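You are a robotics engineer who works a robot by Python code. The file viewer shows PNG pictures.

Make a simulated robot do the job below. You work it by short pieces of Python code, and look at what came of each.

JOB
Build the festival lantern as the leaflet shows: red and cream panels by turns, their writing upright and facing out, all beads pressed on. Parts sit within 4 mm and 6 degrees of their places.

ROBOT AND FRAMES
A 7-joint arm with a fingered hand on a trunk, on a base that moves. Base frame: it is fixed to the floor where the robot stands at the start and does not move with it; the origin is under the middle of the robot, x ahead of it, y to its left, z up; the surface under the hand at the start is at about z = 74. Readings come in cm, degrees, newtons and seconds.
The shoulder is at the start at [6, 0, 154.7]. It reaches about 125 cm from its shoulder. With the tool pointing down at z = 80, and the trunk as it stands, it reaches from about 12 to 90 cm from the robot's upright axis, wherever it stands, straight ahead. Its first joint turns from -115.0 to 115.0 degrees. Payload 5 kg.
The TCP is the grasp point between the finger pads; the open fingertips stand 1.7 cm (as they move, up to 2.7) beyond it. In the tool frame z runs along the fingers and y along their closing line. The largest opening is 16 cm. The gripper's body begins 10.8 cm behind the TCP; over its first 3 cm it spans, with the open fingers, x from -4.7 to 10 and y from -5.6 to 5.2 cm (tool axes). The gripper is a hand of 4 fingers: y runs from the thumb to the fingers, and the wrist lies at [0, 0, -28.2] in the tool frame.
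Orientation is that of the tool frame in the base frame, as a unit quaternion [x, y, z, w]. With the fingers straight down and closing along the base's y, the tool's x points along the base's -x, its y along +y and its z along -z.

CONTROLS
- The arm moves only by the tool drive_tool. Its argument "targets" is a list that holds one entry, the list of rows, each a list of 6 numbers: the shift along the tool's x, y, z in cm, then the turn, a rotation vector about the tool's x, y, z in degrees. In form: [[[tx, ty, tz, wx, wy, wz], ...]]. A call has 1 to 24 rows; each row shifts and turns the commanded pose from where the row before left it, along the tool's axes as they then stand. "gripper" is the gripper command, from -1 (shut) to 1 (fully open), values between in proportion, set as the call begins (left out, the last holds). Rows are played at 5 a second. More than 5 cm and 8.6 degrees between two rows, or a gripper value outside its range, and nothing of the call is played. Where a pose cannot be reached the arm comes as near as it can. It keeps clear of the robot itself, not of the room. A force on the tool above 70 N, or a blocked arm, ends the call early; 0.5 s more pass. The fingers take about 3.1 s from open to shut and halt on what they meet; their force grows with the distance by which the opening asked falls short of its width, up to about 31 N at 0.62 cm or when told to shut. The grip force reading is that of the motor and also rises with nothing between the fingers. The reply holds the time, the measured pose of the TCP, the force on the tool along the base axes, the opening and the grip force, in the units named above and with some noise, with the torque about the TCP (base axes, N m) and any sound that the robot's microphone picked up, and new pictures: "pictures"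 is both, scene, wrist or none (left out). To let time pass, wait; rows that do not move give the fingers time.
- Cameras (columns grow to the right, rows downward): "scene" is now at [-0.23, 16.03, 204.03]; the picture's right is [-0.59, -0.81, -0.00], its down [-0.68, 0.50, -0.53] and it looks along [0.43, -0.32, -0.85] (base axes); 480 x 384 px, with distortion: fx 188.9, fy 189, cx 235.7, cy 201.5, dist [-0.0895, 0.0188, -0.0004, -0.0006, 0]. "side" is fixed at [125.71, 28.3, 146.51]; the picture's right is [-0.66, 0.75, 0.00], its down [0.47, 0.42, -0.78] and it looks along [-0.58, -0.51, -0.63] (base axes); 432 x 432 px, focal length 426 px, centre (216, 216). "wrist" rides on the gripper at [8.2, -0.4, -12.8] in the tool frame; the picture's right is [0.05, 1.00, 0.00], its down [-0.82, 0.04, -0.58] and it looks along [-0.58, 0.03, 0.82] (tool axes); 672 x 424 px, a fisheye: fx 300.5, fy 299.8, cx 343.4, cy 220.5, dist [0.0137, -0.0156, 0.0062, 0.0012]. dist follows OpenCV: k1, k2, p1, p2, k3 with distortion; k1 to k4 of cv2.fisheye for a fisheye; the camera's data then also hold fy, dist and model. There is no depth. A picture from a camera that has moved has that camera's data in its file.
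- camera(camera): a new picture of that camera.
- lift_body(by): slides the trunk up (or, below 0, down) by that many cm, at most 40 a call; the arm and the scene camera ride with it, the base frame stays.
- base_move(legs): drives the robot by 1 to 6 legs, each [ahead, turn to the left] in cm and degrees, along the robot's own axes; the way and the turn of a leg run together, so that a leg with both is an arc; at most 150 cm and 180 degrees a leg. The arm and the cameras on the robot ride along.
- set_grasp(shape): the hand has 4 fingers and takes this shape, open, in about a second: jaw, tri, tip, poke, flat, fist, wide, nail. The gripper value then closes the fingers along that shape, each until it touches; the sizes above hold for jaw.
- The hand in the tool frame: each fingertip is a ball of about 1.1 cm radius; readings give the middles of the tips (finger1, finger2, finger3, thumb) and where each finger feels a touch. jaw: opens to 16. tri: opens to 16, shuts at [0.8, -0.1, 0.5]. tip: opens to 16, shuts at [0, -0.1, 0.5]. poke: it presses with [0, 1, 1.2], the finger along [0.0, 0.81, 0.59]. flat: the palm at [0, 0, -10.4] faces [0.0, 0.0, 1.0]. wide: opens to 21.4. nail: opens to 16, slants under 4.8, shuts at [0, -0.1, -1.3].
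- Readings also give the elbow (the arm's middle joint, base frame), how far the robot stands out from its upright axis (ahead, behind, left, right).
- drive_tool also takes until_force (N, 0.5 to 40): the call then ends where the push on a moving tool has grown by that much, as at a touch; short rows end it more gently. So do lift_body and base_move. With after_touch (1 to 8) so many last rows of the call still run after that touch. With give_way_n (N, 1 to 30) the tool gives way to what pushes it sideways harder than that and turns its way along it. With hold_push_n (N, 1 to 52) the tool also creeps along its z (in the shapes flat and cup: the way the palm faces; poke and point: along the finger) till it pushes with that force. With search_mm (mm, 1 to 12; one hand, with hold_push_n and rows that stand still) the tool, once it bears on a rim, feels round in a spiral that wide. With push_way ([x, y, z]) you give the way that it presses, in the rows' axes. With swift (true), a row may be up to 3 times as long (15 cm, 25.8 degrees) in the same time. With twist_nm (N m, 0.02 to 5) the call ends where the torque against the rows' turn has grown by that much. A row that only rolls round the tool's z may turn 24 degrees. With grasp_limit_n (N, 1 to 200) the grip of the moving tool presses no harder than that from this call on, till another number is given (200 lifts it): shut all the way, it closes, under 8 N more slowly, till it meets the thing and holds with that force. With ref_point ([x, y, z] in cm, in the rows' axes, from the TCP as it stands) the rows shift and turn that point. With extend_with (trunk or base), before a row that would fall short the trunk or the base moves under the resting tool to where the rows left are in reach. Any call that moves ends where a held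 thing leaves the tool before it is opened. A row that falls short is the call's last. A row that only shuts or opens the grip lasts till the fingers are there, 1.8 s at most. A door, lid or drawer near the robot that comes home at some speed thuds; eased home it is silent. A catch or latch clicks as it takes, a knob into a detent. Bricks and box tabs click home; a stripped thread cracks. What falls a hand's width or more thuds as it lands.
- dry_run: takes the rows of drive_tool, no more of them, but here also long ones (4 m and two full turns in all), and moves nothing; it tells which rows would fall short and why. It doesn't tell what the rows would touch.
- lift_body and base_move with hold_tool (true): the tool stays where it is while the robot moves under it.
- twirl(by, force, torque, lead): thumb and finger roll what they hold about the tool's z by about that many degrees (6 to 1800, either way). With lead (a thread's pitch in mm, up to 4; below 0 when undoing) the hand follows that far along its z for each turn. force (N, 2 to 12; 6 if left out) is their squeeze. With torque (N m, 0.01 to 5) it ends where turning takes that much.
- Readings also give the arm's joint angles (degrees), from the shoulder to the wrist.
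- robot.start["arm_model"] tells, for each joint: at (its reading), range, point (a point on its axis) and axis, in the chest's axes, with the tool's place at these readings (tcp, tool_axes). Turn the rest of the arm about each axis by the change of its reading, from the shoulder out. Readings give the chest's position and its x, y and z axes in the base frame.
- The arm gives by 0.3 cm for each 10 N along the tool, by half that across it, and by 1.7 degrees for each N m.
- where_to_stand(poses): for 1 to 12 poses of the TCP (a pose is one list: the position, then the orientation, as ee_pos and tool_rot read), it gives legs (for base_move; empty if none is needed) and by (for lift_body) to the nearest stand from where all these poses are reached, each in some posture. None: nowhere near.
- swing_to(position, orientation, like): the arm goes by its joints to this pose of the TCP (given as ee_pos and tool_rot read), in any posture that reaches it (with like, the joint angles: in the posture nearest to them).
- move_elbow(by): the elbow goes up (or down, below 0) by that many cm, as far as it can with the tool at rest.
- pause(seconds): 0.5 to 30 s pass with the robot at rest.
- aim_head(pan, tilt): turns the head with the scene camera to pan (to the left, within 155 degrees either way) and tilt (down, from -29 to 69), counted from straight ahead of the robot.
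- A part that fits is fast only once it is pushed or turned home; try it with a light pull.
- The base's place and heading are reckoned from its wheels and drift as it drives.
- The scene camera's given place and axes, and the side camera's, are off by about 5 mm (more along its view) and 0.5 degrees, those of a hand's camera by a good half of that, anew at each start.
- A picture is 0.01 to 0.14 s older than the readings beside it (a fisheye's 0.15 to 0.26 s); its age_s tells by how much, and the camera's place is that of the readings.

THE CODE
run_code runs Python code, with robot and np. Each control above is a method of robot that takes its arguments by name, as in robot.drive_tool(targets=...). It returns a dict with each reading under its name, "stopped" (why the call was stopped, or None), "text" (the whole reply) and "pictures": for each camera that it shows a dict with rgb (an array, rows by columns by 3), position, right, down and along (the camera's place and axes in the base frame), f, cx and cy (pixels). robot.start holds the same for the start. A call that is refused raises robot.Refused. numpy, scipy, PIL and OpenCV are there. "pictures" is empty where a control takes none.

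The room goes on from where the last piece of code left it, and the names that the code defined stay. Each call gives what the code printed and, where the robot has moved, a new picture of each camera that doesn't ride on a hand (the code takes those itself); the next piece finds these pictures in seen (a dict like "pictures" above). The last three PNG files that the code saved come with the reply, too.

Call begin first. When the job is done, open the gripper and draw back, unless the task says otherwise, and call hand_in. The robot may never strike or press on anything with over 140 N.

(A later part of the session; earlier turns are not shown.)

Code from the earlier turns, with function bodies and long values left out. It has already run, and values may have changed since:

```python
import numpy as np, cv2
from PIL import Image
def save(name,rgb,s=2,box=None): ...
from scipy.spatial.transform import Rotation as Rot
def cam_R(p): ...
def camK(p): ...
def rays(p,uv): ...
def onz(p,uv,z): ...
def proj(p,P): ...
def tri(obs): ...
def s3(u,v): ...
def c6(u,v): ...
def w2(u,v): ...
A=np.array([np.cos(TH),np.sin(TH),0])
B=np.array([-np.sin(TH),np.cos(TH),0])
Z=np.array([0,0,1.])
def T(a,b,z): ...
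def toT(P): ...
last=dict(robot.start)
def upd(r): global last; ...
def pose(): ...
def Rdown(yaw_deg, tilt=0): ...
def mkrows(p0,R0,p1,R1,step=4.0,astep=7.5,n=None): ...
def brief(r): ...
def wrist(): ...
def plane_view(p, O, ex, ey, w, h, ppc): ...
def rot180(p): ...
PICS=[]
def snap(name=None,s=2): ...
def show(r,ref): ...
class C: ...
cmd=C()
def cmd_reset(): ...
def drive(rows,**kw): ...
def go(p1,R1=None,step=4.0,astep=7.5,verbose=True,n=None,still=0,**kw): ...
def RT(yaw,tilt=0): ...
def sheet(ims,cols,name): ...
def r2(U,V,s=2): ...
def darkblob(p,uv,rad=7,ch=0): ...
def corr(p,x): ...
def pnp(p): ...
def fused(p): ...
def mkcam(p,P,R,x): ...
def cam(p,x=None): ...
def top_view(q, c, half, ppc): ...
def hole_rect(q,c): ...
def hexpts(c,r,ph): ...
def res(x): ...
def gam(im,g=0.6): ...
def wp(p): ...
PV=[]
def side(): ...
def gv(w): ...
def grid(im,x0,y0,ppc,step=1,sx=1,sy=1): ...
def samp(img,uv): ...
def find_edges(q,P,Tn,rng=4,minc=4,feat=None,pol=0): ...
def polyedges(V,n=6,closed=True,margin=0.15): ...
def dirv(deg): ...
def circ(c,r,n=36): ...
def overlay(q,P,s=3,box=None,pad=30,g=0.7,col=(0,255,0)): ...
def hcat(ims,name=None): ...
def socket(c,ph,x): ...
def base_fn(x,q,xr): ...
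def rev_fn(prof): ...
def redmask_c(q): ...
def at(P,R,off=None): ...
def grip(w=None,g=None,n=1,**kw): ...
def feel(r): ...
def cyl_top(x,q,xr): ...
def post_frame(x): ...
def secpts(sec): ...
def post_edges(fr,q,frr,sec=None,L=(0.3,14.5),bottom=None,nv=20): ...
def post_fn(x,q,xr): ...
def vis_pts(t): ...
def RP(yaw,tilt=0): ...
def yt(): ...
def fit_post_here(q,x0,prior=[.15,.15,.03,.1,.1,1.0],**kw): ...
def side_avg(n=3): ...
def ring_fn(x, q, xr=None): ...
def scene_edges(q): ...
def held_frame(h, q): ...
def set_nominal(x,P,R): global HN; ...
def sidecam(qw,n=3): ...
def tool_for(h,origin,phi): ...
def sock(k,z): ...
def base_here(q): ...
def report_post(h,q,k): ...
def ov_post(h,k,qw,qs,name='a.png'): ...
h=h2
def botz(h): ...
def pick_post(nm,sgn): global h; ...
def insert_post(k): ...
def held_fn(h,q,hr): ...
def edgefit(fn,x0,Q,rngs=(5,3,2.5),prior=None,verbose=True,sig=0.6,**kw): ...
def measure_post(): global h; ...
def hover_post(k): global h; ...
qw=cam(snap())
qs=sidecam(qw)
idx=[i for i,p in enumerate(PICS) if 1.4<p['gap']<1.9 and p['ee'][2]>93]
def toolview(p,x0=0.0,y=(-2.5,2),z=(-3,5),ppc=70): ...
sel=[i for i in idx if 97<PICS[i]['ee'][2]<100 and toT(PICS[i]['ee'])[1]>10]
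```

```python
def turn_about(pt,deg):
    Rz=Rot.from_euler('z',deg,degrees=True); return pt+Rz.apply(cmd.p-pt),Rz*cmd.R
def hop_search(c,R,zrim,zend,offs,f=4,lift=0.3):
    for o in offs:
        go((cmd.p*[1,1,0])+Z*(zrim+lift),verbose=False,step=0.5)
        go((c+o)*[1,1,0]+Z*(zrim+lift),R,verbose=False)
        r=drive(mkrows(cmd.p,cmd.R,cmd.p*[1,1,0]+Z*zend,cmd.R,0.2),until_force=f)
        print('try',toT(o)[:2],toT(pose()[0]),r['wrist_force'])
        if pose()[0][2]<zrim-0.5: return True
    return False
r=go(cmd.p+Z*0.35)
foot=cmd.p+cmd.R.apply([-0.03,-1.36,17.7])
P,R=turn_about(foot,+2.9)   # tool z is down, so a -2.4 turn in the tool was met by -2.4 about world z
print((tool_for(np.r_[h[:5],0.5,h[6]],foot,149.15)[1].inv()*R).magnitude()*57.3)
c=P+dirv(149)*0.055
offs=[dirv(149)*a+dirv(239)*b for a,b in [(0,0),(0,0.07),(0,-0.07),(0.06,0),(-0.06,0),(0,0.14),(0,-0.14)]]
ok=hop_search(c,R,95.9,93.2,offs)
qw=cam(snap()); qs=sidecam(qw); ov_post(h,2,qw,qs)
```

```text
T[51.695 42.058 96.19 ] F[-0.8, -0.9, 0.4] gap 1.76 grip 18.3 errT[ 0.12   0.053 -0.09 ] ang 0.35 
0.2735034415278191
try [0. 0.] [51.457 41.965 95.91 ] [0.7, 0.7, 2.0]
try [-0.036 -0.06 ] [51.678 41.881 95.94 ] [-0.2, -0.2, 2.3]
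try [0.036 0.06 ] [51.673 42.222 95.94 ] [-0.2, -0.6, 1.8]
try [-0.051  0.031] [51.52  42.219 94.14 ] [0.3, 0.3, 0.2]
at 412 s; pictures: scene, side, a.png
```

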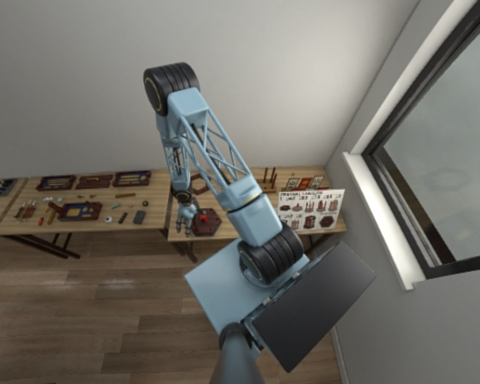

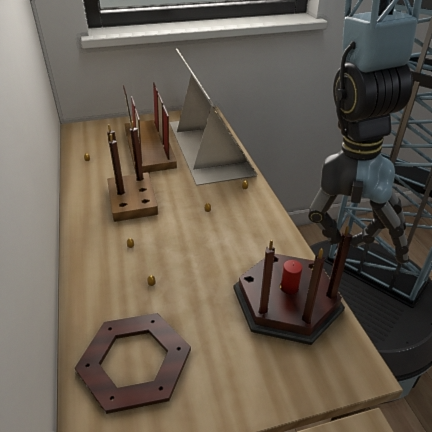

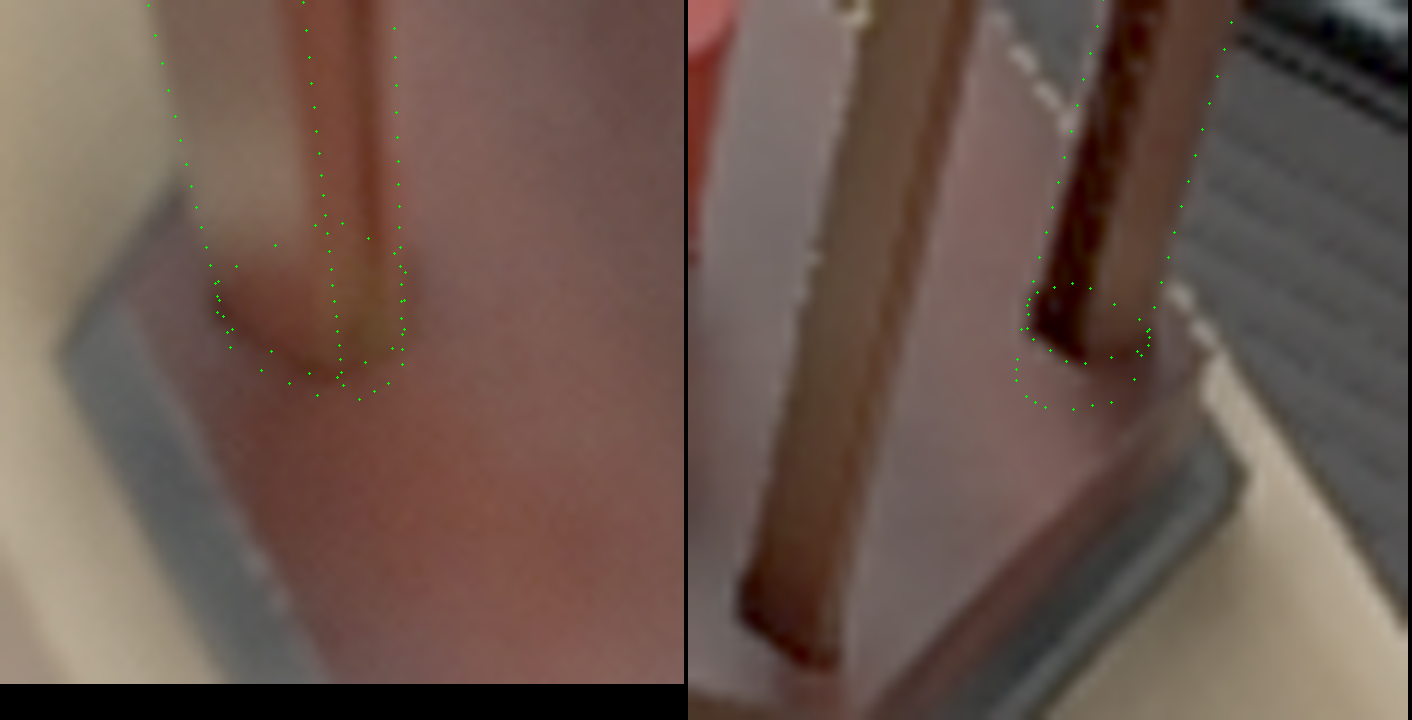

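```python
def release_post(k):
    r=grip(4.0,n=3)
    r=go(cmd.p+Z*7,step=1.5,verbose=False)
    qw=cam(snap())
    r=go(cmd.p+Z*6,verbose=False); r=go(T(76,25,107),verbose=False)
    qs=sidecam(qw); S_,ph=sock(k,94.7)
    x=edgefit(post_fn,[*toT(S_),0,0,ph],[qw,qs],rngs=(5,3,2.5),prior=[1,1,.3,.5,.5,2]);print(x,toT(S_))
def measure_post():
    global h
    go(cmd.p*[1,1,0]+Z*115,step=3,verbose=False)
    go(T(76,24,115),RP(-10),step=3,verbose=False)
    go(T(76,24,99),RP(-10),step=3,verbose=False)
    qw=cam(snap()); qs=sidecam(qw)
    h0=h.copy();h0[5]=0;h0[6]=18.4
    h=edgefit(held_fn,h0,[qw,qs],rngs=(9,5,3,2.5),prior=[.08,.25,.05,3,3,.3,.04]);print('h',h,'bottom in tool',qw['R'].inv().apply(held_frame(h,qw)[0]-held_frame(h,qw)[3]*h[6]-qw['P']))
    return hcat([overlay(q,vis_pts(held_fn(h,q,h)),s_,pad=15) for q,s_ in((qw,4),(qs,5))],'b.png')
def insert_post(k):
    ph=sock(k,0)[1]
    offs=[dirv(ph)*a+dirv(ph+90)*b for a,b in [(0,0),(0.06,0),(0,0.07),(-0.06,0),(0,-0.07),(0.1,0.08),(0.1,-0.08),(-0.1,0.08),(-0.1,-0.08)]]
    ok=hop_search(cmd.p.copy(),cmd.R,95.9,93.2,offs)
    if ok and pose()[0][2]<94.4: release_post(k); return True
    qw=cam(snap()); qs=sidecam(qw); ov_post(h,k,qw,qs); return False
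release_post(2)
ok=pick_post('BM',-1)
if ok: measure_post(); hover_post(3)
```

```text
n [43, 45] mad 0.37
[ 51.796  42.122  94.71   -0.     -0.185 149.312] [51.749 42.101 94.7  ]
T[89.513 -7.648 94.98 ] F[-0.5, -0.4, 0.3] gap 2.89 grip 0.1 errT[0.182 0.069 0.079] ang 0.14 
post seen [ 89.518  -7.781  93.1     0.02    0.016 179.236] offset to pinch [-0.248 -0.057  0.   ] 46 64 -0 85 2 28 -14
T[89.361 -7.781 92.4  ] F[0.0, 0.9, -0.7] gap 2.89 grip 0.0 errT[ 0.131 -0.047 -0.001] ang 0.14 
{'stopped': None, 'mean force': [0.16, -0.08, 0.07], 'finger_gap': 1.5, 'grip_force': 18.1, 'fingertips': [[3.03, 10.36, 0.14], [-0.05, 1.75, 0.62], [-2.98, 10.95, -0.16], [0.06, -2.03, 0.27]], 'touch': [None, [-0.02, 0.85, 0.64], None, [-0.04, -1.05, 0.36]]}
T[89.272 -7.754 95.41 ] F[0.3, 0.3, -0.5] gap 1.5 grip 17.7 errT[ 0.016 -0.011  0.009] ang 0.14 
n [73, 57] mad 0.24
h [ 0.094  0.197 -0.738  1.    -0.23  -0.01  18.397] bottom in tool [ 0.051 -0.99  17.62 ]
T[51.534 33.586 96.33 ] F[-0.2, 0.0, -0.5] gap 1.49 grip 18.4 errT[-0.001  0.127  0.003] ang 0.37 
  dh [ 0.001 -0.007  0.001 -0.043 -0.018 -0.019 -0.   ]
bottom-socket radial -0.03 tang 0.05 z 0.56 lean(deg) -0.09 -0.15 yaw 0.3
  base [-0.014 -0.044  0.048] rel [0.068 0.018 0.555] -2 51 -1 135 -4 -10 8
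at 455 s; pictures: scene, side, b.png, a.png
```

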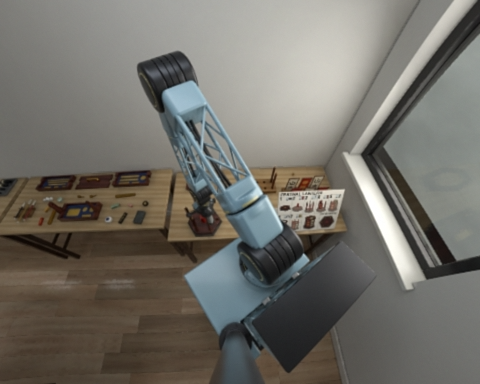

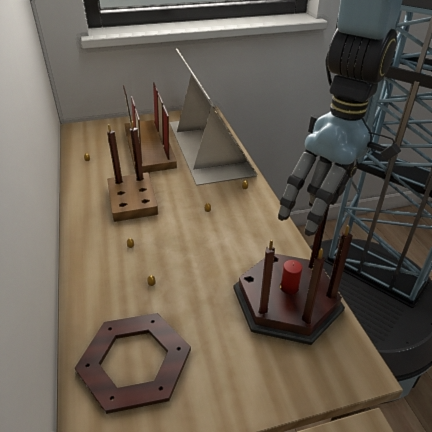

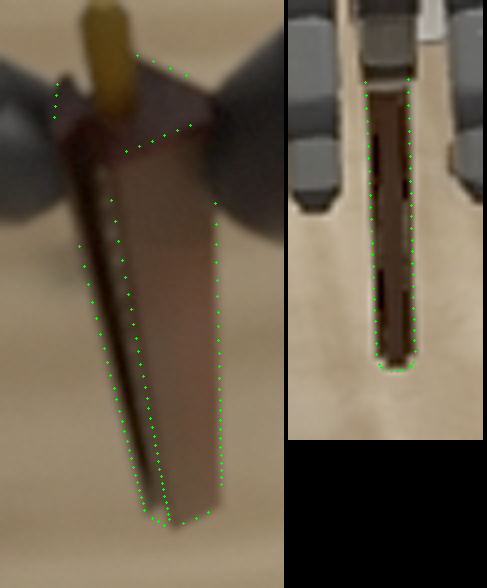

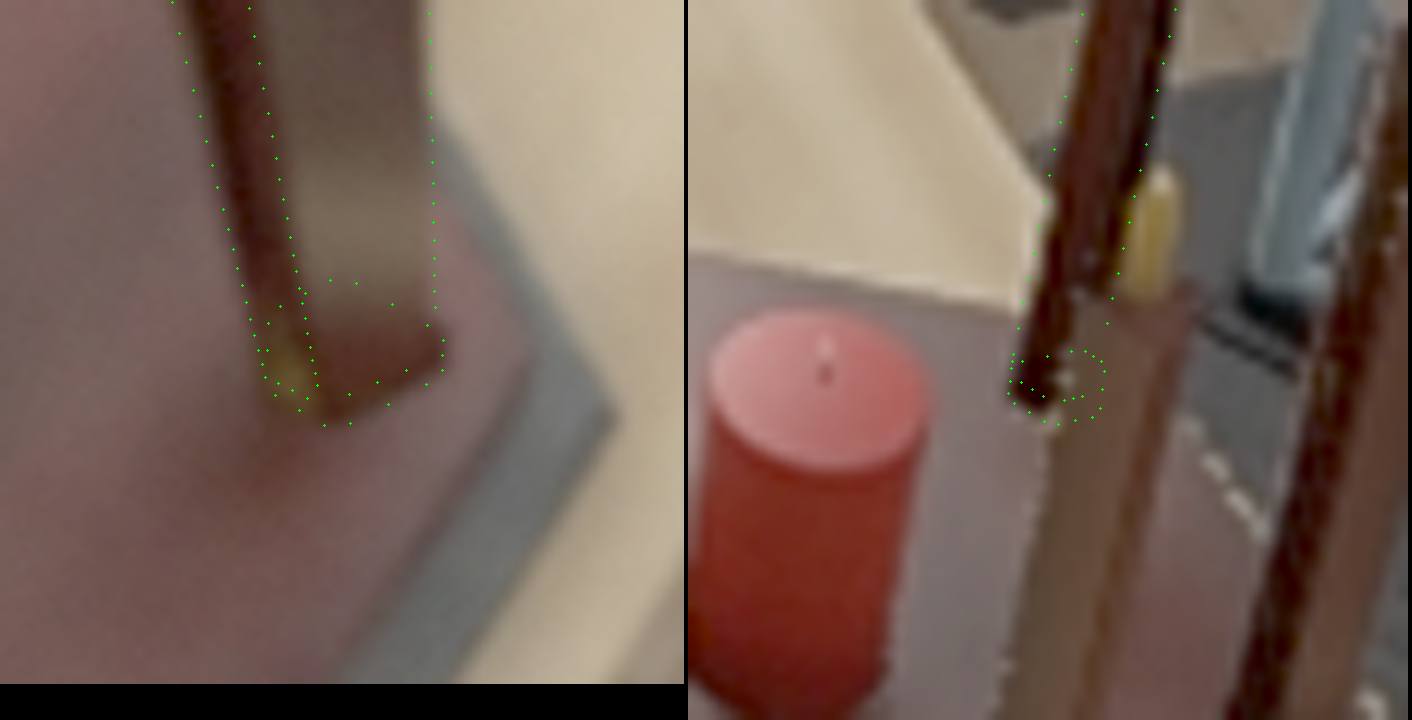

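```python
r=go(cmd.p-T(0.05,0.01,0.1),verbose=False)
ok=insert_post(3)
if ok: ok=pick_post('BR',-1)
if ok: measure_post(); hover_post(4)
```

```text
try [0. 0.] [51.406 33.6   94.1  ] [-1.0, -0.2, 1.5]
n [44, 44] mad 0.23
[ 51.616  33.604  94.766   0.04   -0.015 209.35 ] [51.621 33.612 94.7  ]
T[ 89.305 -13.206  94.87 ] F[-1.6, 0.0, 0.2] gap 2.98 grip 0.0 errT[ 0.063  0.011 -0.031] ang 0.18 
post seen [ 89.452 -13.22   93.098   0.001   0.017 179.328] offset to pinch [-0.121  0.012  0.   ] 53 66 4 82 -5 30 -14
T[ 89.291 -13.072  92.36 ] F[1.5, -1.4, 0.2] gap 2.98 grip 0.0 errT[ 0.105  0.135 -0.041] ang 0.18 
{'stopped': None, 'mean force': [-0.04, -0.01, -0.08], 'finger_gap': 1.56, 'grip_force': 18.3, 'fingertips': [[2.96, 9.79, 0.27], [0.08, 1.87, 0.61], [-2.97, 10.04, 0.24], [-0.07, -1.75, 0.41]], 'touch': [None, [0.05, 1.08, 0.49], None, [0.1, -0.86, 0.32]]}
T[ 89.155 -13.195  95.61 ] F[-0.7, -0.8, 0.1] gap 1.55 grip 17.4 errT[-0.054 -0.017  0.218] ang 0.31 
n [73, 57] mad 0.16
h [-0.049  0.384 -0.641  0.51  -0.058 -0.005 18.397] bottom in tool [-0.004 -0.66  17.727]
T[59.058 28.819 96.46 ] F[0.2, -0.2, -0.4] gap 1.5 grip 17.6 errT[ 0.201 -0.091  0.044] ang 0.28 
  dh [-0.    -0.008  0.     0.123 -0.008 -0.024 -0.   ]
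bottom-socket radial 0.14 tang 0.24 z 0.62 lean(deg) -0.01 -0.01 yaw 0.3
  base [ 0.074 -0.01   0.08 ] rel [ 0.163 -0.133  0.617] 14 51 3 129 -35 -2 -34
T[58.886 28.864 96.43 ] F[-0.7, -0.5, -1.3] gap 1.5 grip 18.4 errT[ 0.1   -0.119  0.005] ang 0.28 
  dh [-0.    -0.009  0.     0.122 -0.009 -0.022 -0.   ]
bottom-socket radial 0.03 tang 0.09 z 0.57 lean(deg) -0.00 0.03 yaw 0.3
  base [ 0.016 -0.021  0.052] rel [ 0.074 -0.015  0.566] 14 51 3 129 -34 -2 -34
at 501 s; pictures: scene, side, b.png, a.png
```

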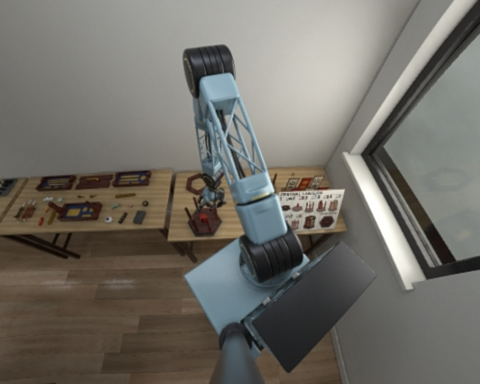

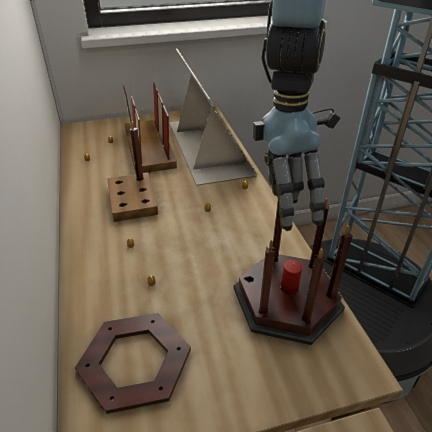

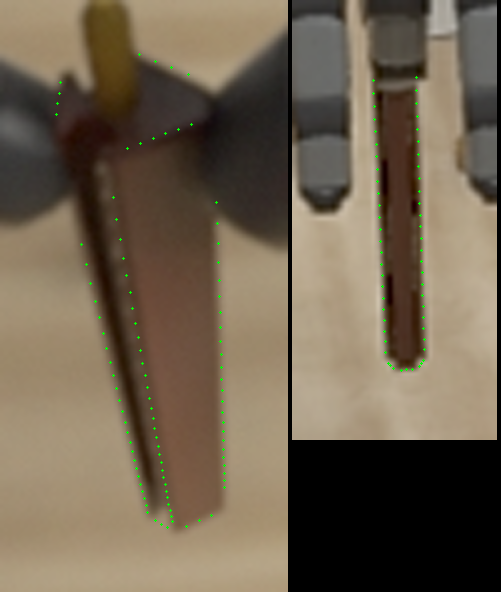

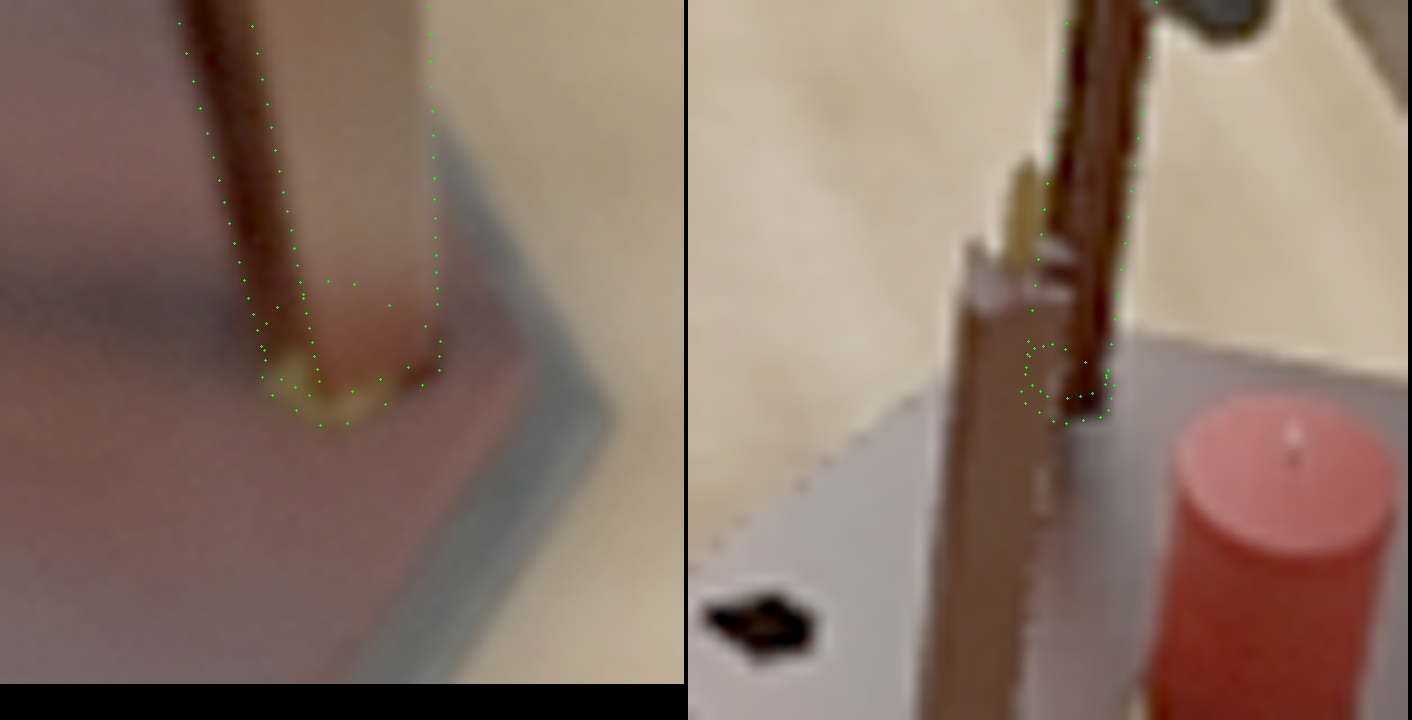

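```python
r=go(cmd.p-T(0.06,0.0,0.1),verbose=False)
ok=insert_post(4)
if ok: ok=pick_post('FR',-1)
if ok: measure_post(); hover_post(5)
```

```text
try [0. 0.] [58.679 28.873 94.16 ] [0.2, 0.5, 0.9]
n [47, 40] mad 0.18
[ 59.014  29.288  94.741   0.12    0.114 269.383] [58.908 29.257 94.7  ]
T[ 83.234 -13.254  95.15 ] F[-0.1, -0.2, 0.4] gap 3.09 grip 0.2 errT[-0.037 -0.087  0.249] ang 0.15 
post seen [ 83.495 -13.212  93.099   0.01    0.018 179.311] offset to pinch [-0.016  0.092  0.   ] 54 62 3 93 -5 23 -15
T[ 83.341 -13.198  92.54 ] F[-0.6, -0.1, -0.2] gap 3.09 grip 0.0 errT[ 0.089 -0.063  0.139] ang 0.29 
{'stopped': None, 'mean force': [0.09, -0.05, 0.08], 'finger_gap': 1.66, 'grip_force': 18.2, 'fingertips': [[3.02, 9.6, 0.43], [-0.03, 1.79, 0.57], [-3.0, 9.88, 0.21], [0.0, -1.88, 0.4]], 'touch': [None, [0.02, 1.13, 0.48], None, [-0.04, -0.88, 0.44]]}
T[ 83.272 -13.183  95.38 ] F[-1.0, -0.4, -0.2] gap 1.66 grip 17.9 errT[ 0.001 -0.035 -0.05 ] ang 0.29 
n [75, 57] mad 0.19
h [-0.     0.34  -0.65   0.47  -0.04  -0.011 18.398] bottom in tool [ 0.05  -0.739 17.716]
T[66.398 33.359 96.45 ] F[0.2, 1.1, -0.1] gap 1.67 grip 17.6 errT[-0.186  0.122  0.041] ang 0.21 
  dh [ 0.    -0.014  0.     0.033  0.008 -0.023  0.   ]
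bottom-socket radial -0.00 tang 0.02 z 0.68 lean(deg) -0.16 -0.11 yaw -0.1
  base [0.016 0.011 0.006] rel [-0.008  0.01   0.684] 30 57 24 115 -56 21 -78
at 547 s; pictures: scene, side, b.png, a.png
```

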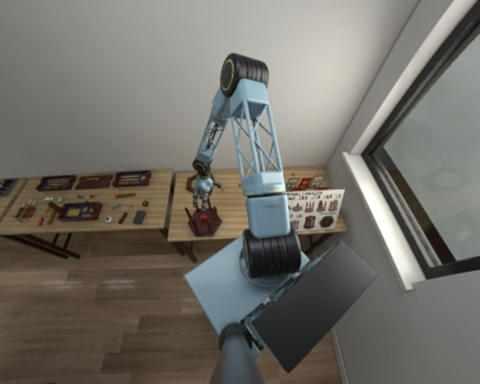

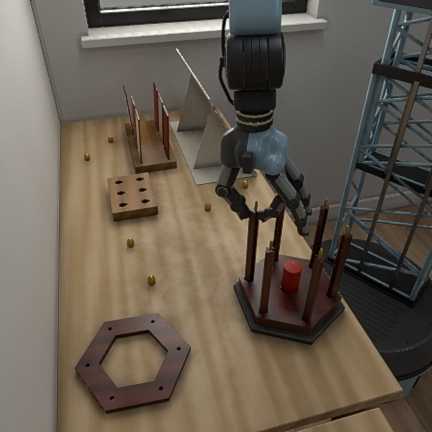

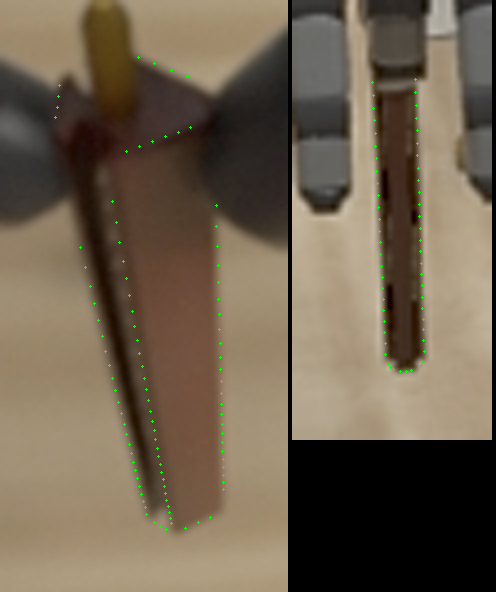

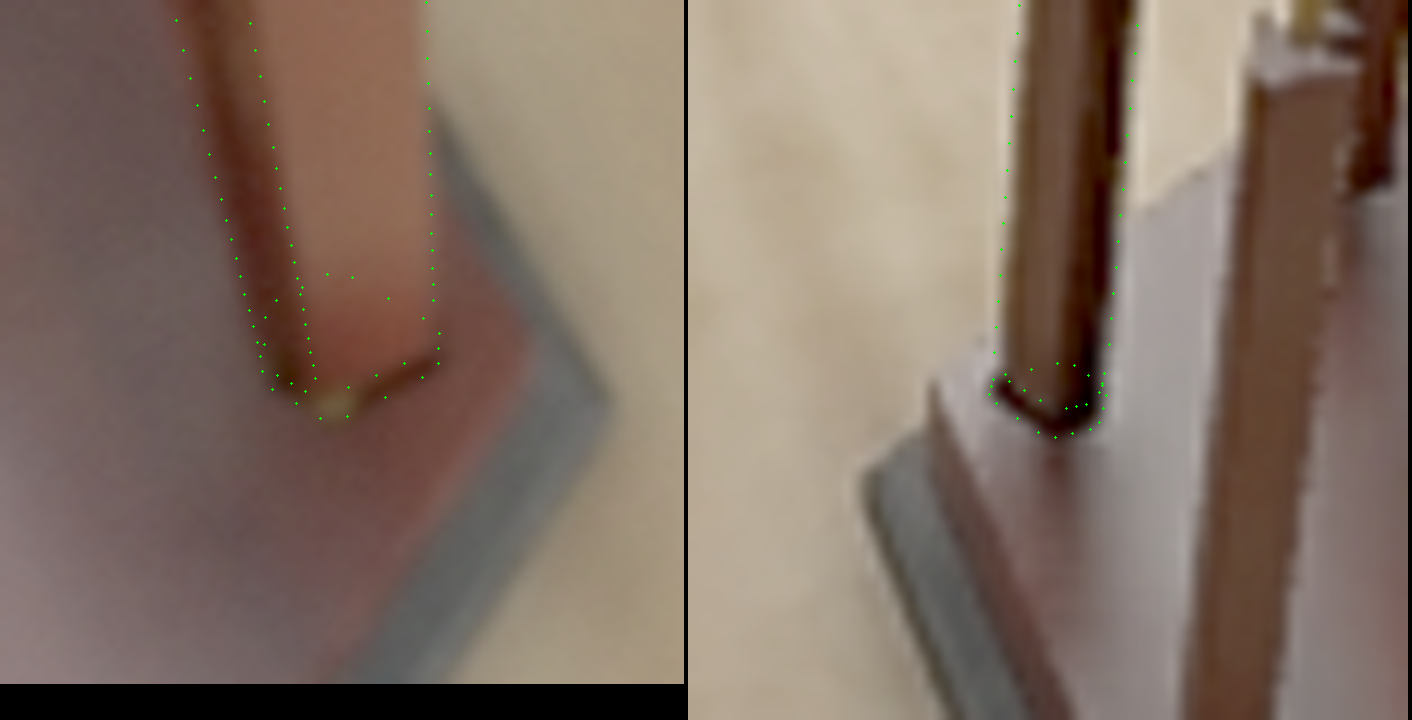

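```python
ok=insert_post(5)
if ok:
    LV=[]
    r=go(T(59,37.7,104),RT(0,-30),gripper=1,still=6);LV.append(snap())
    r=go(T(57,37.7,102),RT(0,-5));LV.append(snap())
    r=go(T(59,40,102),RT(-90,-5));LV.append(snap())
    r=go(T(59,35,102),RT(90,-5));LV.append(snap())
    QL=[cam(p) for p in LV]
    Image.fromarray(gam(top_view(QL[0],T(59.04,37.75,94.75),11,50))).save('b.png')
    LPOST=[]
    for k in range(6):
        S_,ph=sock(k,94.75)
        x=edgefit(post_fn,[*toT(S_),0,0,ph],QL,rngs=(4,3,2.5),prior=[1,1,.3,.3,.3,1.5],verbose=False);LPOST.append(x);print(k,x-np.r_[toT(S_),0,0,ph])
```

```text
try [0. 0.] [66.677 33.276 94.21 ] [0.1, 1.1, 1.7]
n [46, 43] mad 0.42
[ 66.561  33.531  94.616   0.089   0.15  329.026] [66.324 33.39  94.7  ]
T[ 58.679  37.764 103.88 ] F[0.4, 0.3, 0.5] gap 15.95 grip 0.1 errT[-0.321  0.064 -0.12 ] ang 0.37 
T[ 57.102  37.705 101.96 ] F[0.2, -0.3, -0.1] gap 15.95 grip 0.0 errT[ 0.102  0.005 -0.04 ] ang 0.16 
T[ 59.011  40.066 102.05 ] F[0.4, 0.3, 0.3] gap 15.95 grip 0.1 errT[0.011 0.066 0.05 ] ang 0.16 
T[ 58.988  35.053 102.11 ] F[0.1, -0.3, 0.7] gap 15.95 grip 0.1 errT[-0.012  0.053  0.11 ] ang 0.28 
0 [ 0.05   0.017 -0.068 -0.009  0.005  1.221]
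1 [-0.023 -0.004  0.045 -0.015  0.094  0.061]
2 [ 0.003 -0.025  0.1   -0.036  0.066 -1.101]
3 [ 0.071  0.021  0.131 -0.005  0.007  0.836]
4 [-0.001  0.046  0.068  0.033 -0.019  0.328]
5 [ 0.034 -0.007  0.088 -0.058  0.003  0.663]
at 571 s; pictures: scene, side, b.png
```

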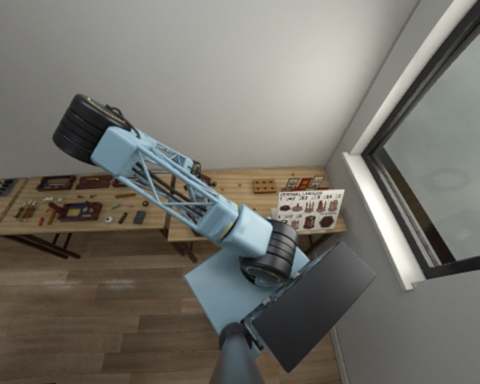

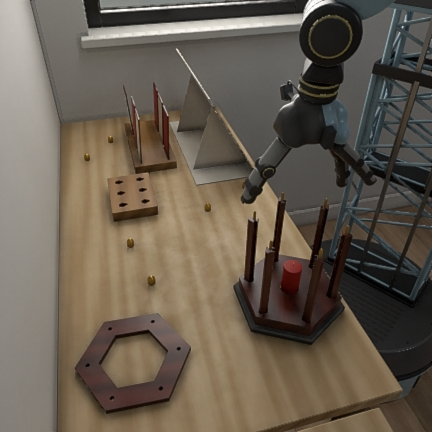

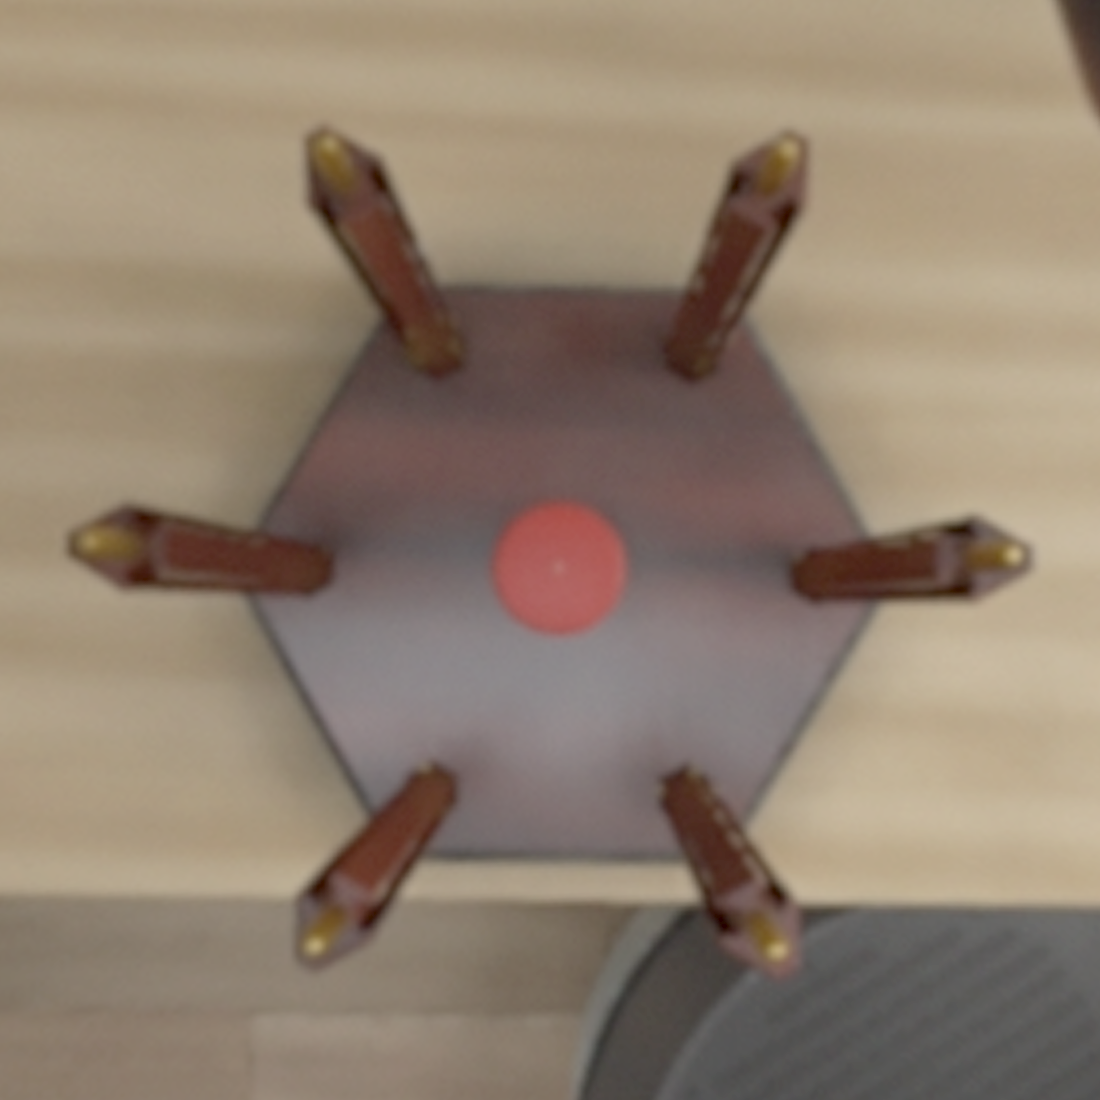

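```python
print(yt(),last['elbow'])
r=go(T(70,20,110),RT(0,0));print(yt(),last['elbow'])
r=upd(robot.move_elbow(by=30));print(yt(),last['elbow'],r['stopped'])
r=upd(robot.set_grasp(shape='jaw'))
NV=[]
r=go(T(80,-10,108),RT(-90,0));print(yt(),last['elbow'])
r=go(T(80,-24,99),RT(-90,0));NV.append(snap());print(yt(),last['elbow'])
r=go(T(80,-33,100),RT(-90,-15));NV.append(snap())
r=go(T(80,-33,104),RT(-45,0));NV.append(snap())
r=go(T(76,-33,104),RT(0,5));NV.append(snap());print(yt(),last['elbow'])
sheet([gam(rot180(p),.8) for p in NV],2,'a.png')
```

```text
-34 55 -40 125 71 30 151 [56.42, 21.62, 168.55]
T[ 63.455  28.866 105.1  ] F[0.8, 0.1, 0.0] gap 15.95 grip 0.1 errT[-6.545  8.866 -4.9  ] ang 54.02 
-43 75 -67 124 87 62 172 [57.32, 30.28, 154.4]
-43 75 -67 124 87 62 172 [57.59, 30.25, 154.0] None
T[ 63.555  28.728 105.01 ] F[-0.1, -0.2, 0.1] gap 15.93 grip 0.1 errT[-16.445  38.728  -2.99 ] ang 143.48 
-45 80 -71 124 89 68 172 [57.01, 32.15, 149.97]
T[ 63.497  28.596 105.03 ] F[0.6, -0.6, -0.1] gap 15.93 grip 0.0 errT[-16.503  52.596   6.03 ] ang 142.90 
-45 82 -73 124 90 70 173 [56.81, 32.01, 148.23]
T[ 63.603  28.319 105.07 ] F[0.2, 0.0, -0.1] gap 15.93 grip 0.1 errT[-16.397  61.319   5.07 ] ang 143.32 
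T[ 63.683  27.397 105.07 ] F[-1.4, 0.5, -0.5] gap 15.93 grip 0.0 errT[-16.317  60.397   1.07 ] ang 96.41 
T[ 73.629 -21.083 104.39 ] F[0.0, 0.5, 0.6] gap 15.93 grip 0.0 errT[-2.371 11.917  0.39 ] ang 10.26 
15 80 -70 106 90 68 172 [65.55, -17.08, 149.31]
at 583 s; pictures: scene, side, a.png
```

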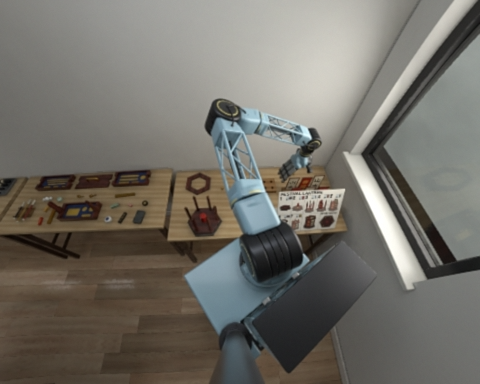

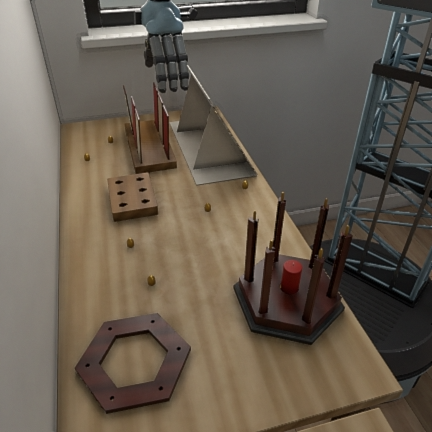

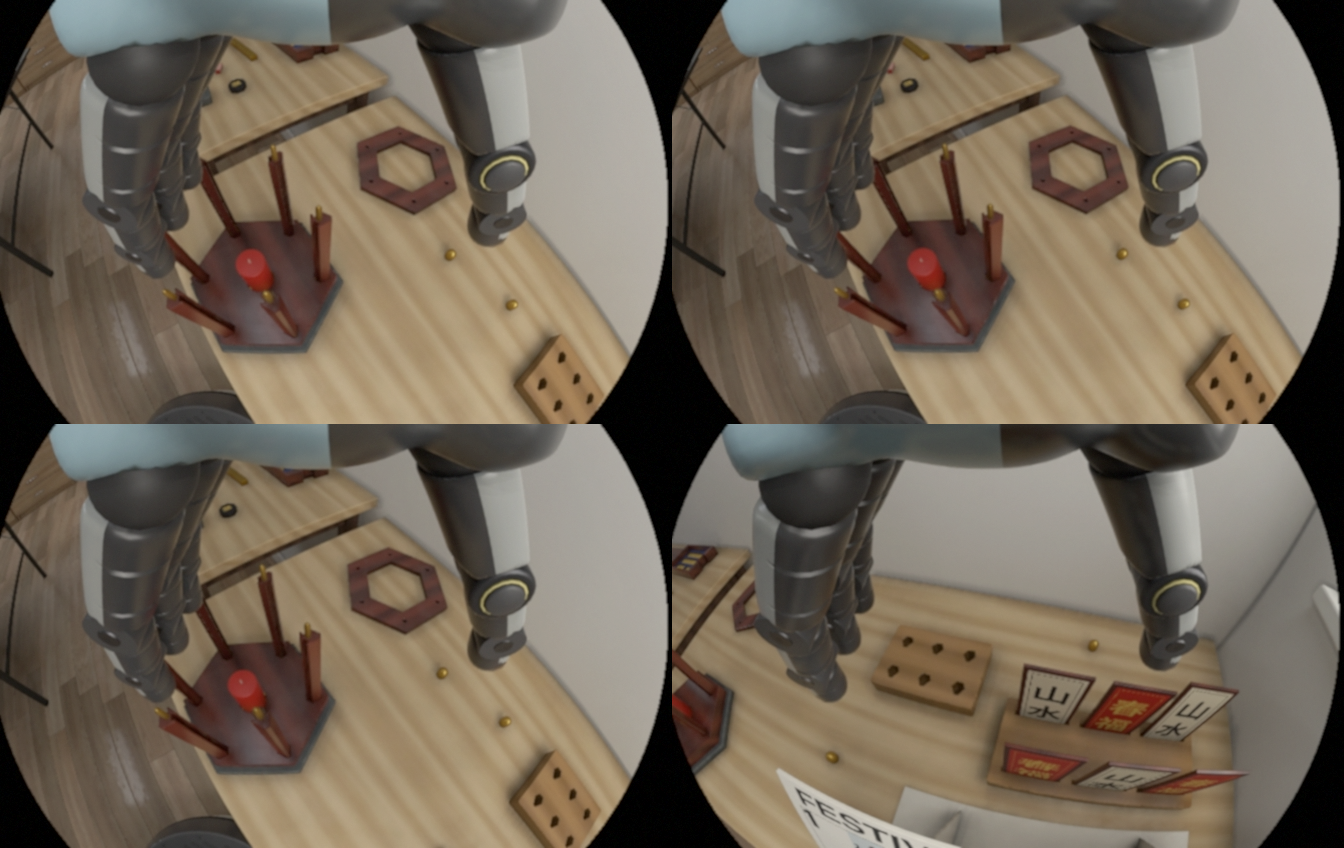

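```python
class Short(Exception): pass
def go(p1,R1=None,step=4.0,astep=7.5,verbose=True,n=None,still=0,check=True,**kw):
    if R1 is None: R1=cmd.R
    p1=np.array(p1,float)
    if np.degrees((cmd.R.inv()*R1).magnitude())>150: raise Short('turn too large/ambiguous')
    rows=mkrows(cmd.p,cmd.R,p1,R1,step,astep,n)+[[0]*6]*still
    for i in range(0,len(rows),24):
        r=drive(rows[i:i+24],**kw)
        if r['stopped']: break
    pp,RR=pose(); ea=np.degrees((RR.inv()*R1).magnitude())
    bad=(not r['stopped']) and (np.linalg.norm(pp-p1)>1.0 or ea>2.5) and not any(k in kw for k in('hold_push_n','give_way_n'))
    if verbose or r['stopped'] or bad:
        print(f"T{toT(pp)} F{r['wrist_force']} gap {r['finger_gap']} grip {r['grip_force']} errT{toT(pp-p1)} ang {ea:.2f} j[{yt()}]",'STOP '+str(r['stopped'])[:70] if r['stopped'] else '')
    if check and (bad or (r['stopped'] and 'until_force' not in kw)): raise Short('fell short')
    return r
cmd_reset()
def yaw_now(): 
    x=-cmd.R.apply([1,0,0]); return np.degrees(np.arctan2(x@B,x@A))
print(yaw_now())
r=go(cmd.p+Z*8,RT(25))
r=go(T(75,3,114),RT(70))
for yw in (150,230,300,360): r=go(T(75,3,114),RT(yw))
r=upd(robot.move_elbow(by=30));print(yt(),last['elbow'],r['stopped'])
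```

```text
10.222934541073206
T[ 73.541 -21.186 112.18 ] F[-0.7, 0.4, -0.6] gap 15.93 grip 0.1 errT[-0.085 -0.09  -0.2  ] ang 0.18 j[14 76 -75 105 80 73 163] 
T[ 75.088   2.974 113.95 ] F[-0.2, -0.3, 0.1] gap 15.93 grip 0.1 errT[ 0.088 -0.026 -0.05 ] ang 0.42 j[-12 70 -74 114 78 68 135] 
T[ 75.034   3.058 113.99 ] F[-0.3, 0.1, -0.6] gap 15.93 grip 0.0 errT[ 0.034  0.058 -0.01 ] ang 0.14 j[-9 64 -68 114 72 60 57] 
T[ 75.029   3.102 113.96 ] F[0.1, 0.0, -0.3] gap 15.93 grip 0.0 errT[ 0.029  0.102 -0.04 ] ang 0.41 j[-4 55 -58 114 64 51 -18] 
T[ 75.052   3.01  113.98 ] F[0.2, 0.2, -0.2] gap 15.93 grip 0.1 errT[ 0.052  0.01  -0.02 ] ang 0.15 j[4 48 -47 114 53 43 -81] 
T[ 75.019   3.025 113.83 ] F[0.3, 0.1, -0.2] gap 15.93 grip 0.1 errT[ 0.019  0.025 -0.17 ] ang 0.16 j[13 42 -34 114 39 36 -130] 
31 37 -11 114 13 30 -108 [47.3, -17.69, 179.81] None
at 600 s; pictures: scene, side
```

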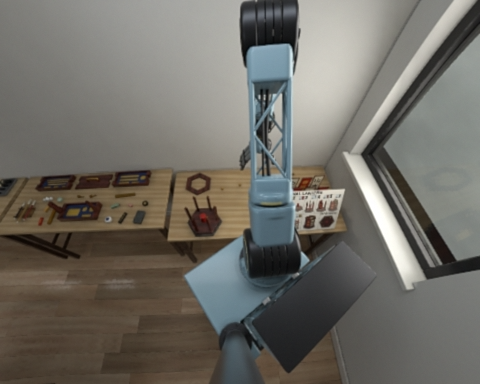

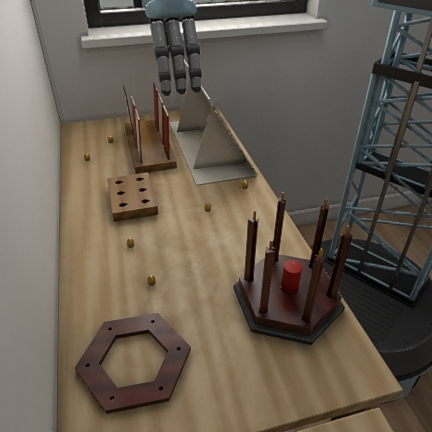

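```python
cmd_reset()
NV=[]
r=go(T(80,-10,108),RT(-90,0))
r=go(T(80,-24,99),RT(-90,0));NV.append(snap())
r=go(T(80,-33,100),RT(-90,-15));NV.append(snap())
r=go(T(80,-33,104),RT(-45,0));NV.append(snap())
r=go(T(74,-33,106),RT(0,10));NV.append(snap())
sheet([gam(rot180(p),.8) for p in NV],2,'a.png')
```

```text
T[ 79.779  -9.968 108.09 ] F[0.2, 0.6, 1.1] gap 15.93 grip 0.0 errT[-0.221  0.032  0.09 ] ang 0.61 j[29 51 -29 102 40 37 -49] 
T[ 80.122 -24.183  99.02 ] F[-0.1, -1.3, -0.6] gap 15.93 grip 0.0 errT[ 0.122 -0.183  0.02 ] ang 0.23 j[43 63 -27 89 41 38 -58] 
T[ 80.106 -33.012  99.98 ] F[0.2, -0.1, 0.3] gap 15.93 grip 0.1 errT[ 0.106 -0.012 -0.02 ] ang 0.39 j[59 69 -22 71 39 58 -62] 
T[ 80.033 -32.916 104.01 ] F[0.5, -0.5, -0.8] gap 15.93 grip 0.1 errT[0.033 0.084 0.01 ] ang 0.37 j[54 60 -21 83 27 42 -98] 
T[ 74.213 -32.781 105.84 ] F[-0.2, -0.2, 0.1] gap 15.93 grip 0.0 errT[ 0.213  0.219 -0.16 ] ang 0.27 j[72 50 -0 99 16 23 -144]
at 611 s; pictures: scene, side, a.png
```

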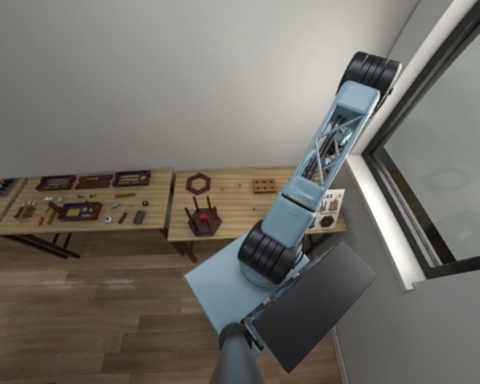

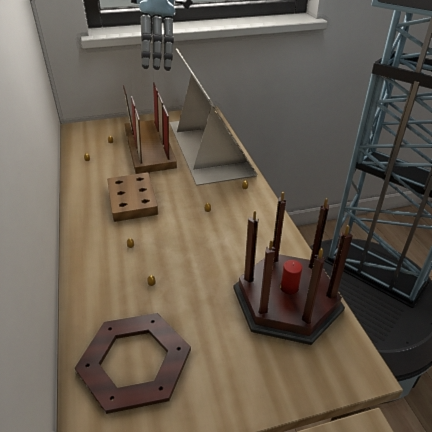

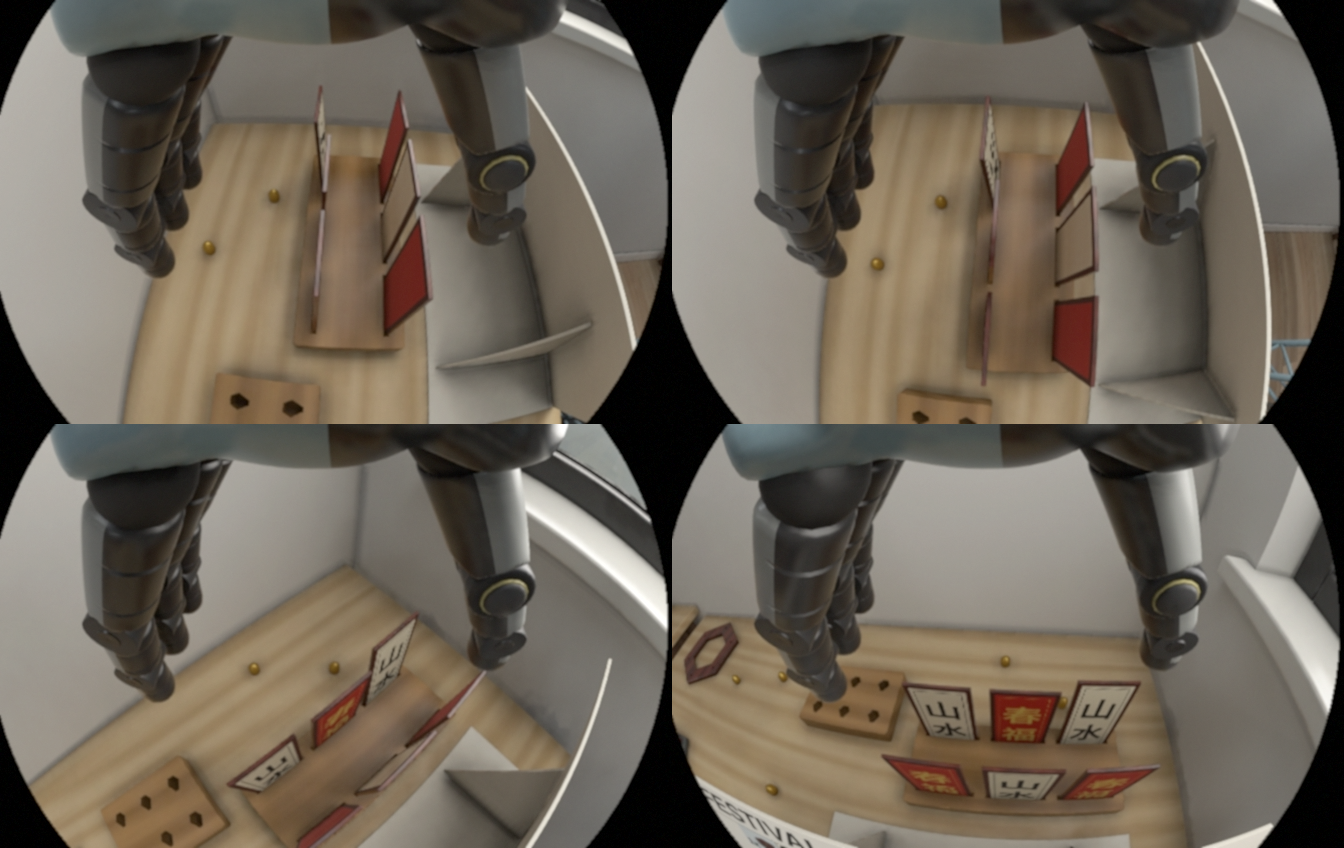

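```python
QN=[cam(p) for p in NV]
def r1(U,V): return (671-U,423-V)
cor={'FL':[((883,757),(431,299)),((958,769),(422,221))],'FM':[((983,771),(417,187)),((1063,772),(411,141))],'FR':[((1088,772),(406,127)),((1159,767),(400,91))],
'BL':[((905,685),(317,294)),((970,688),(324,208))],'BM':[((990,693),(326,178)),((1060,692),(327,136))],'BR':[((1077,684),(323,122)),((1139,682),(320,87))]}
PAN={}
for k,v in cor.items():
    X=[toT(tri([(QN[3],r1(a[0]-672,a[1]-424)),(QN[0],r1(*b))])[0]) for a,b in v];print(k,X)
    PAN[k]=np.r_[np.mean(X,0),0,0,179.2]
PW,PT,PH=7.6,0.3,16.4
def panel_edges(fr,q,frr,W=None,t=None,L=(0.3,13.0),bottom=None,nv=16):
    W=PW if W is None else W; t=PT if t is None else t
    def verts(f,W,t):
        top,u,v,ax=f; return np.array([top+u*t/2-v*W/2,top+u*t/2+v*W/2,top-u*t/2+v*W/2,top-u*t/2-v*W/2])
    V=verts(fr,W,t);Vr=verts(frr,PW,PT); ax=fr[3]; ar=frr[3]
    d=frr[0]-q['position']; d=d-ar*(d@ar); d/=np.linalg.norm(d); lat=np.cross(ar,d)
    Wv=Vr-q['position']; an=np.arctan2(Wv@lat,Wv@d)
    Ps=[];Ts=[];vs=[]
    for i in(an.argmin(),an.argmax()):
        tt=np.linspace(L[0],L[1],nv); Ps.append(V[i]-tt[:,None]*ax);Ts.append(np.tile(ax,(nv,1)));vs.append(np.ones(nv,bool))
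    for zz,sg in((0,1),(bottom,-1)):
        if zz is None: continue
        for i in range(4):
            j=(i+1)%4; P,Tn,_=polyedges(V[[i,j]]-ax*zz,14 if i%2==0 else 1,False,0.06 if i%2==0 else .5); Ps.append(P);Ts.append(Tn)
            o=np.cross(Vr[j]-Vr[i],ar);o/=np.linalg.norm(o)
            vs.append(np.full(len(P),sg*o@(Vr[i]-q['position'])>-0.05))
    return np.vstack(Ps),np.vstack(Ts),np.concatenate(vs)
QN2=QN+[cam(PV[1])]
for k in PAN:
    f=lambda x,q,xr:panel_edges(post_frame(x),q,post_frame(xr),W=x[6],t=x[7])
    x=edgefit(f,np.r_[PAN[k][:6],7.6,.3],QN,rngs=(7,5,3,2.5),prior=[1,1,1,.7,.3,2,.3,.1]);print(k,x);PAN[k]=x
hcat([overlay(q,np.vstack([vis_pts(f(x,q,x)) for x in PAN.values()]),3,pad=15) for q in (QN[0],QN[2],QN[3])],'a.png');
```

```text
FL [array([ 72.222, -22.329,  90.797]), array([ 72.088, -29.512,  90.439])]
FM [array([ 72.12 , -32.108,  91.485]), array([ 72.   , -38.913,  91.093])]
FR [array([ 72.093, -41.355,  90.853]), array([ 71.922, -48.567,  90.972])]
BL [array([ 80.756, -22.611,  90.714]), array([ 80.601, -29.841,  91.34 ])]
BM [array([ 80.213, -32.186,  91.956]), array([ 80.805, -39.189,  90.931])]
BR [array([ 81.38 , -40.92 ,  91.487]), array([ 82.146, -48.568,  90.96 ])]
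n [47, 34, 25, 43] mad 0.24
FL [ 72.47  -25.891  90.729  -0.691   0.012 179.519   7.489   0.224]
n [35, 42, 34, 47] mad 0.60
FM [ 72.115 -35.797  89.852  -0.667   0.072 180.702   7.19    0.265]
n [45, 44, 40, 46] mad 0.24
FR [ 72.14  -45.002  90.066  -0.799   0.01  179.553   7.685   0.215]
n [37, 43, 34, 42] mad 0.18
BL [ 80.882 -26.063  89.835  -0.662   0.009 179.509   6.627   0.306]
n [40, 56, 32, 48] mad 0.31
BM [ 80.58  -35.518  91.259  -0.643  -0.029 179.494   7.457   0.056]
n [39, 39, 46, 47] mad 0.43
BR [ 81.924 -45.013  90.33    0.552   0.033 180.562   6.534   0.21 ]
at 611 s; pictures: a.png
```

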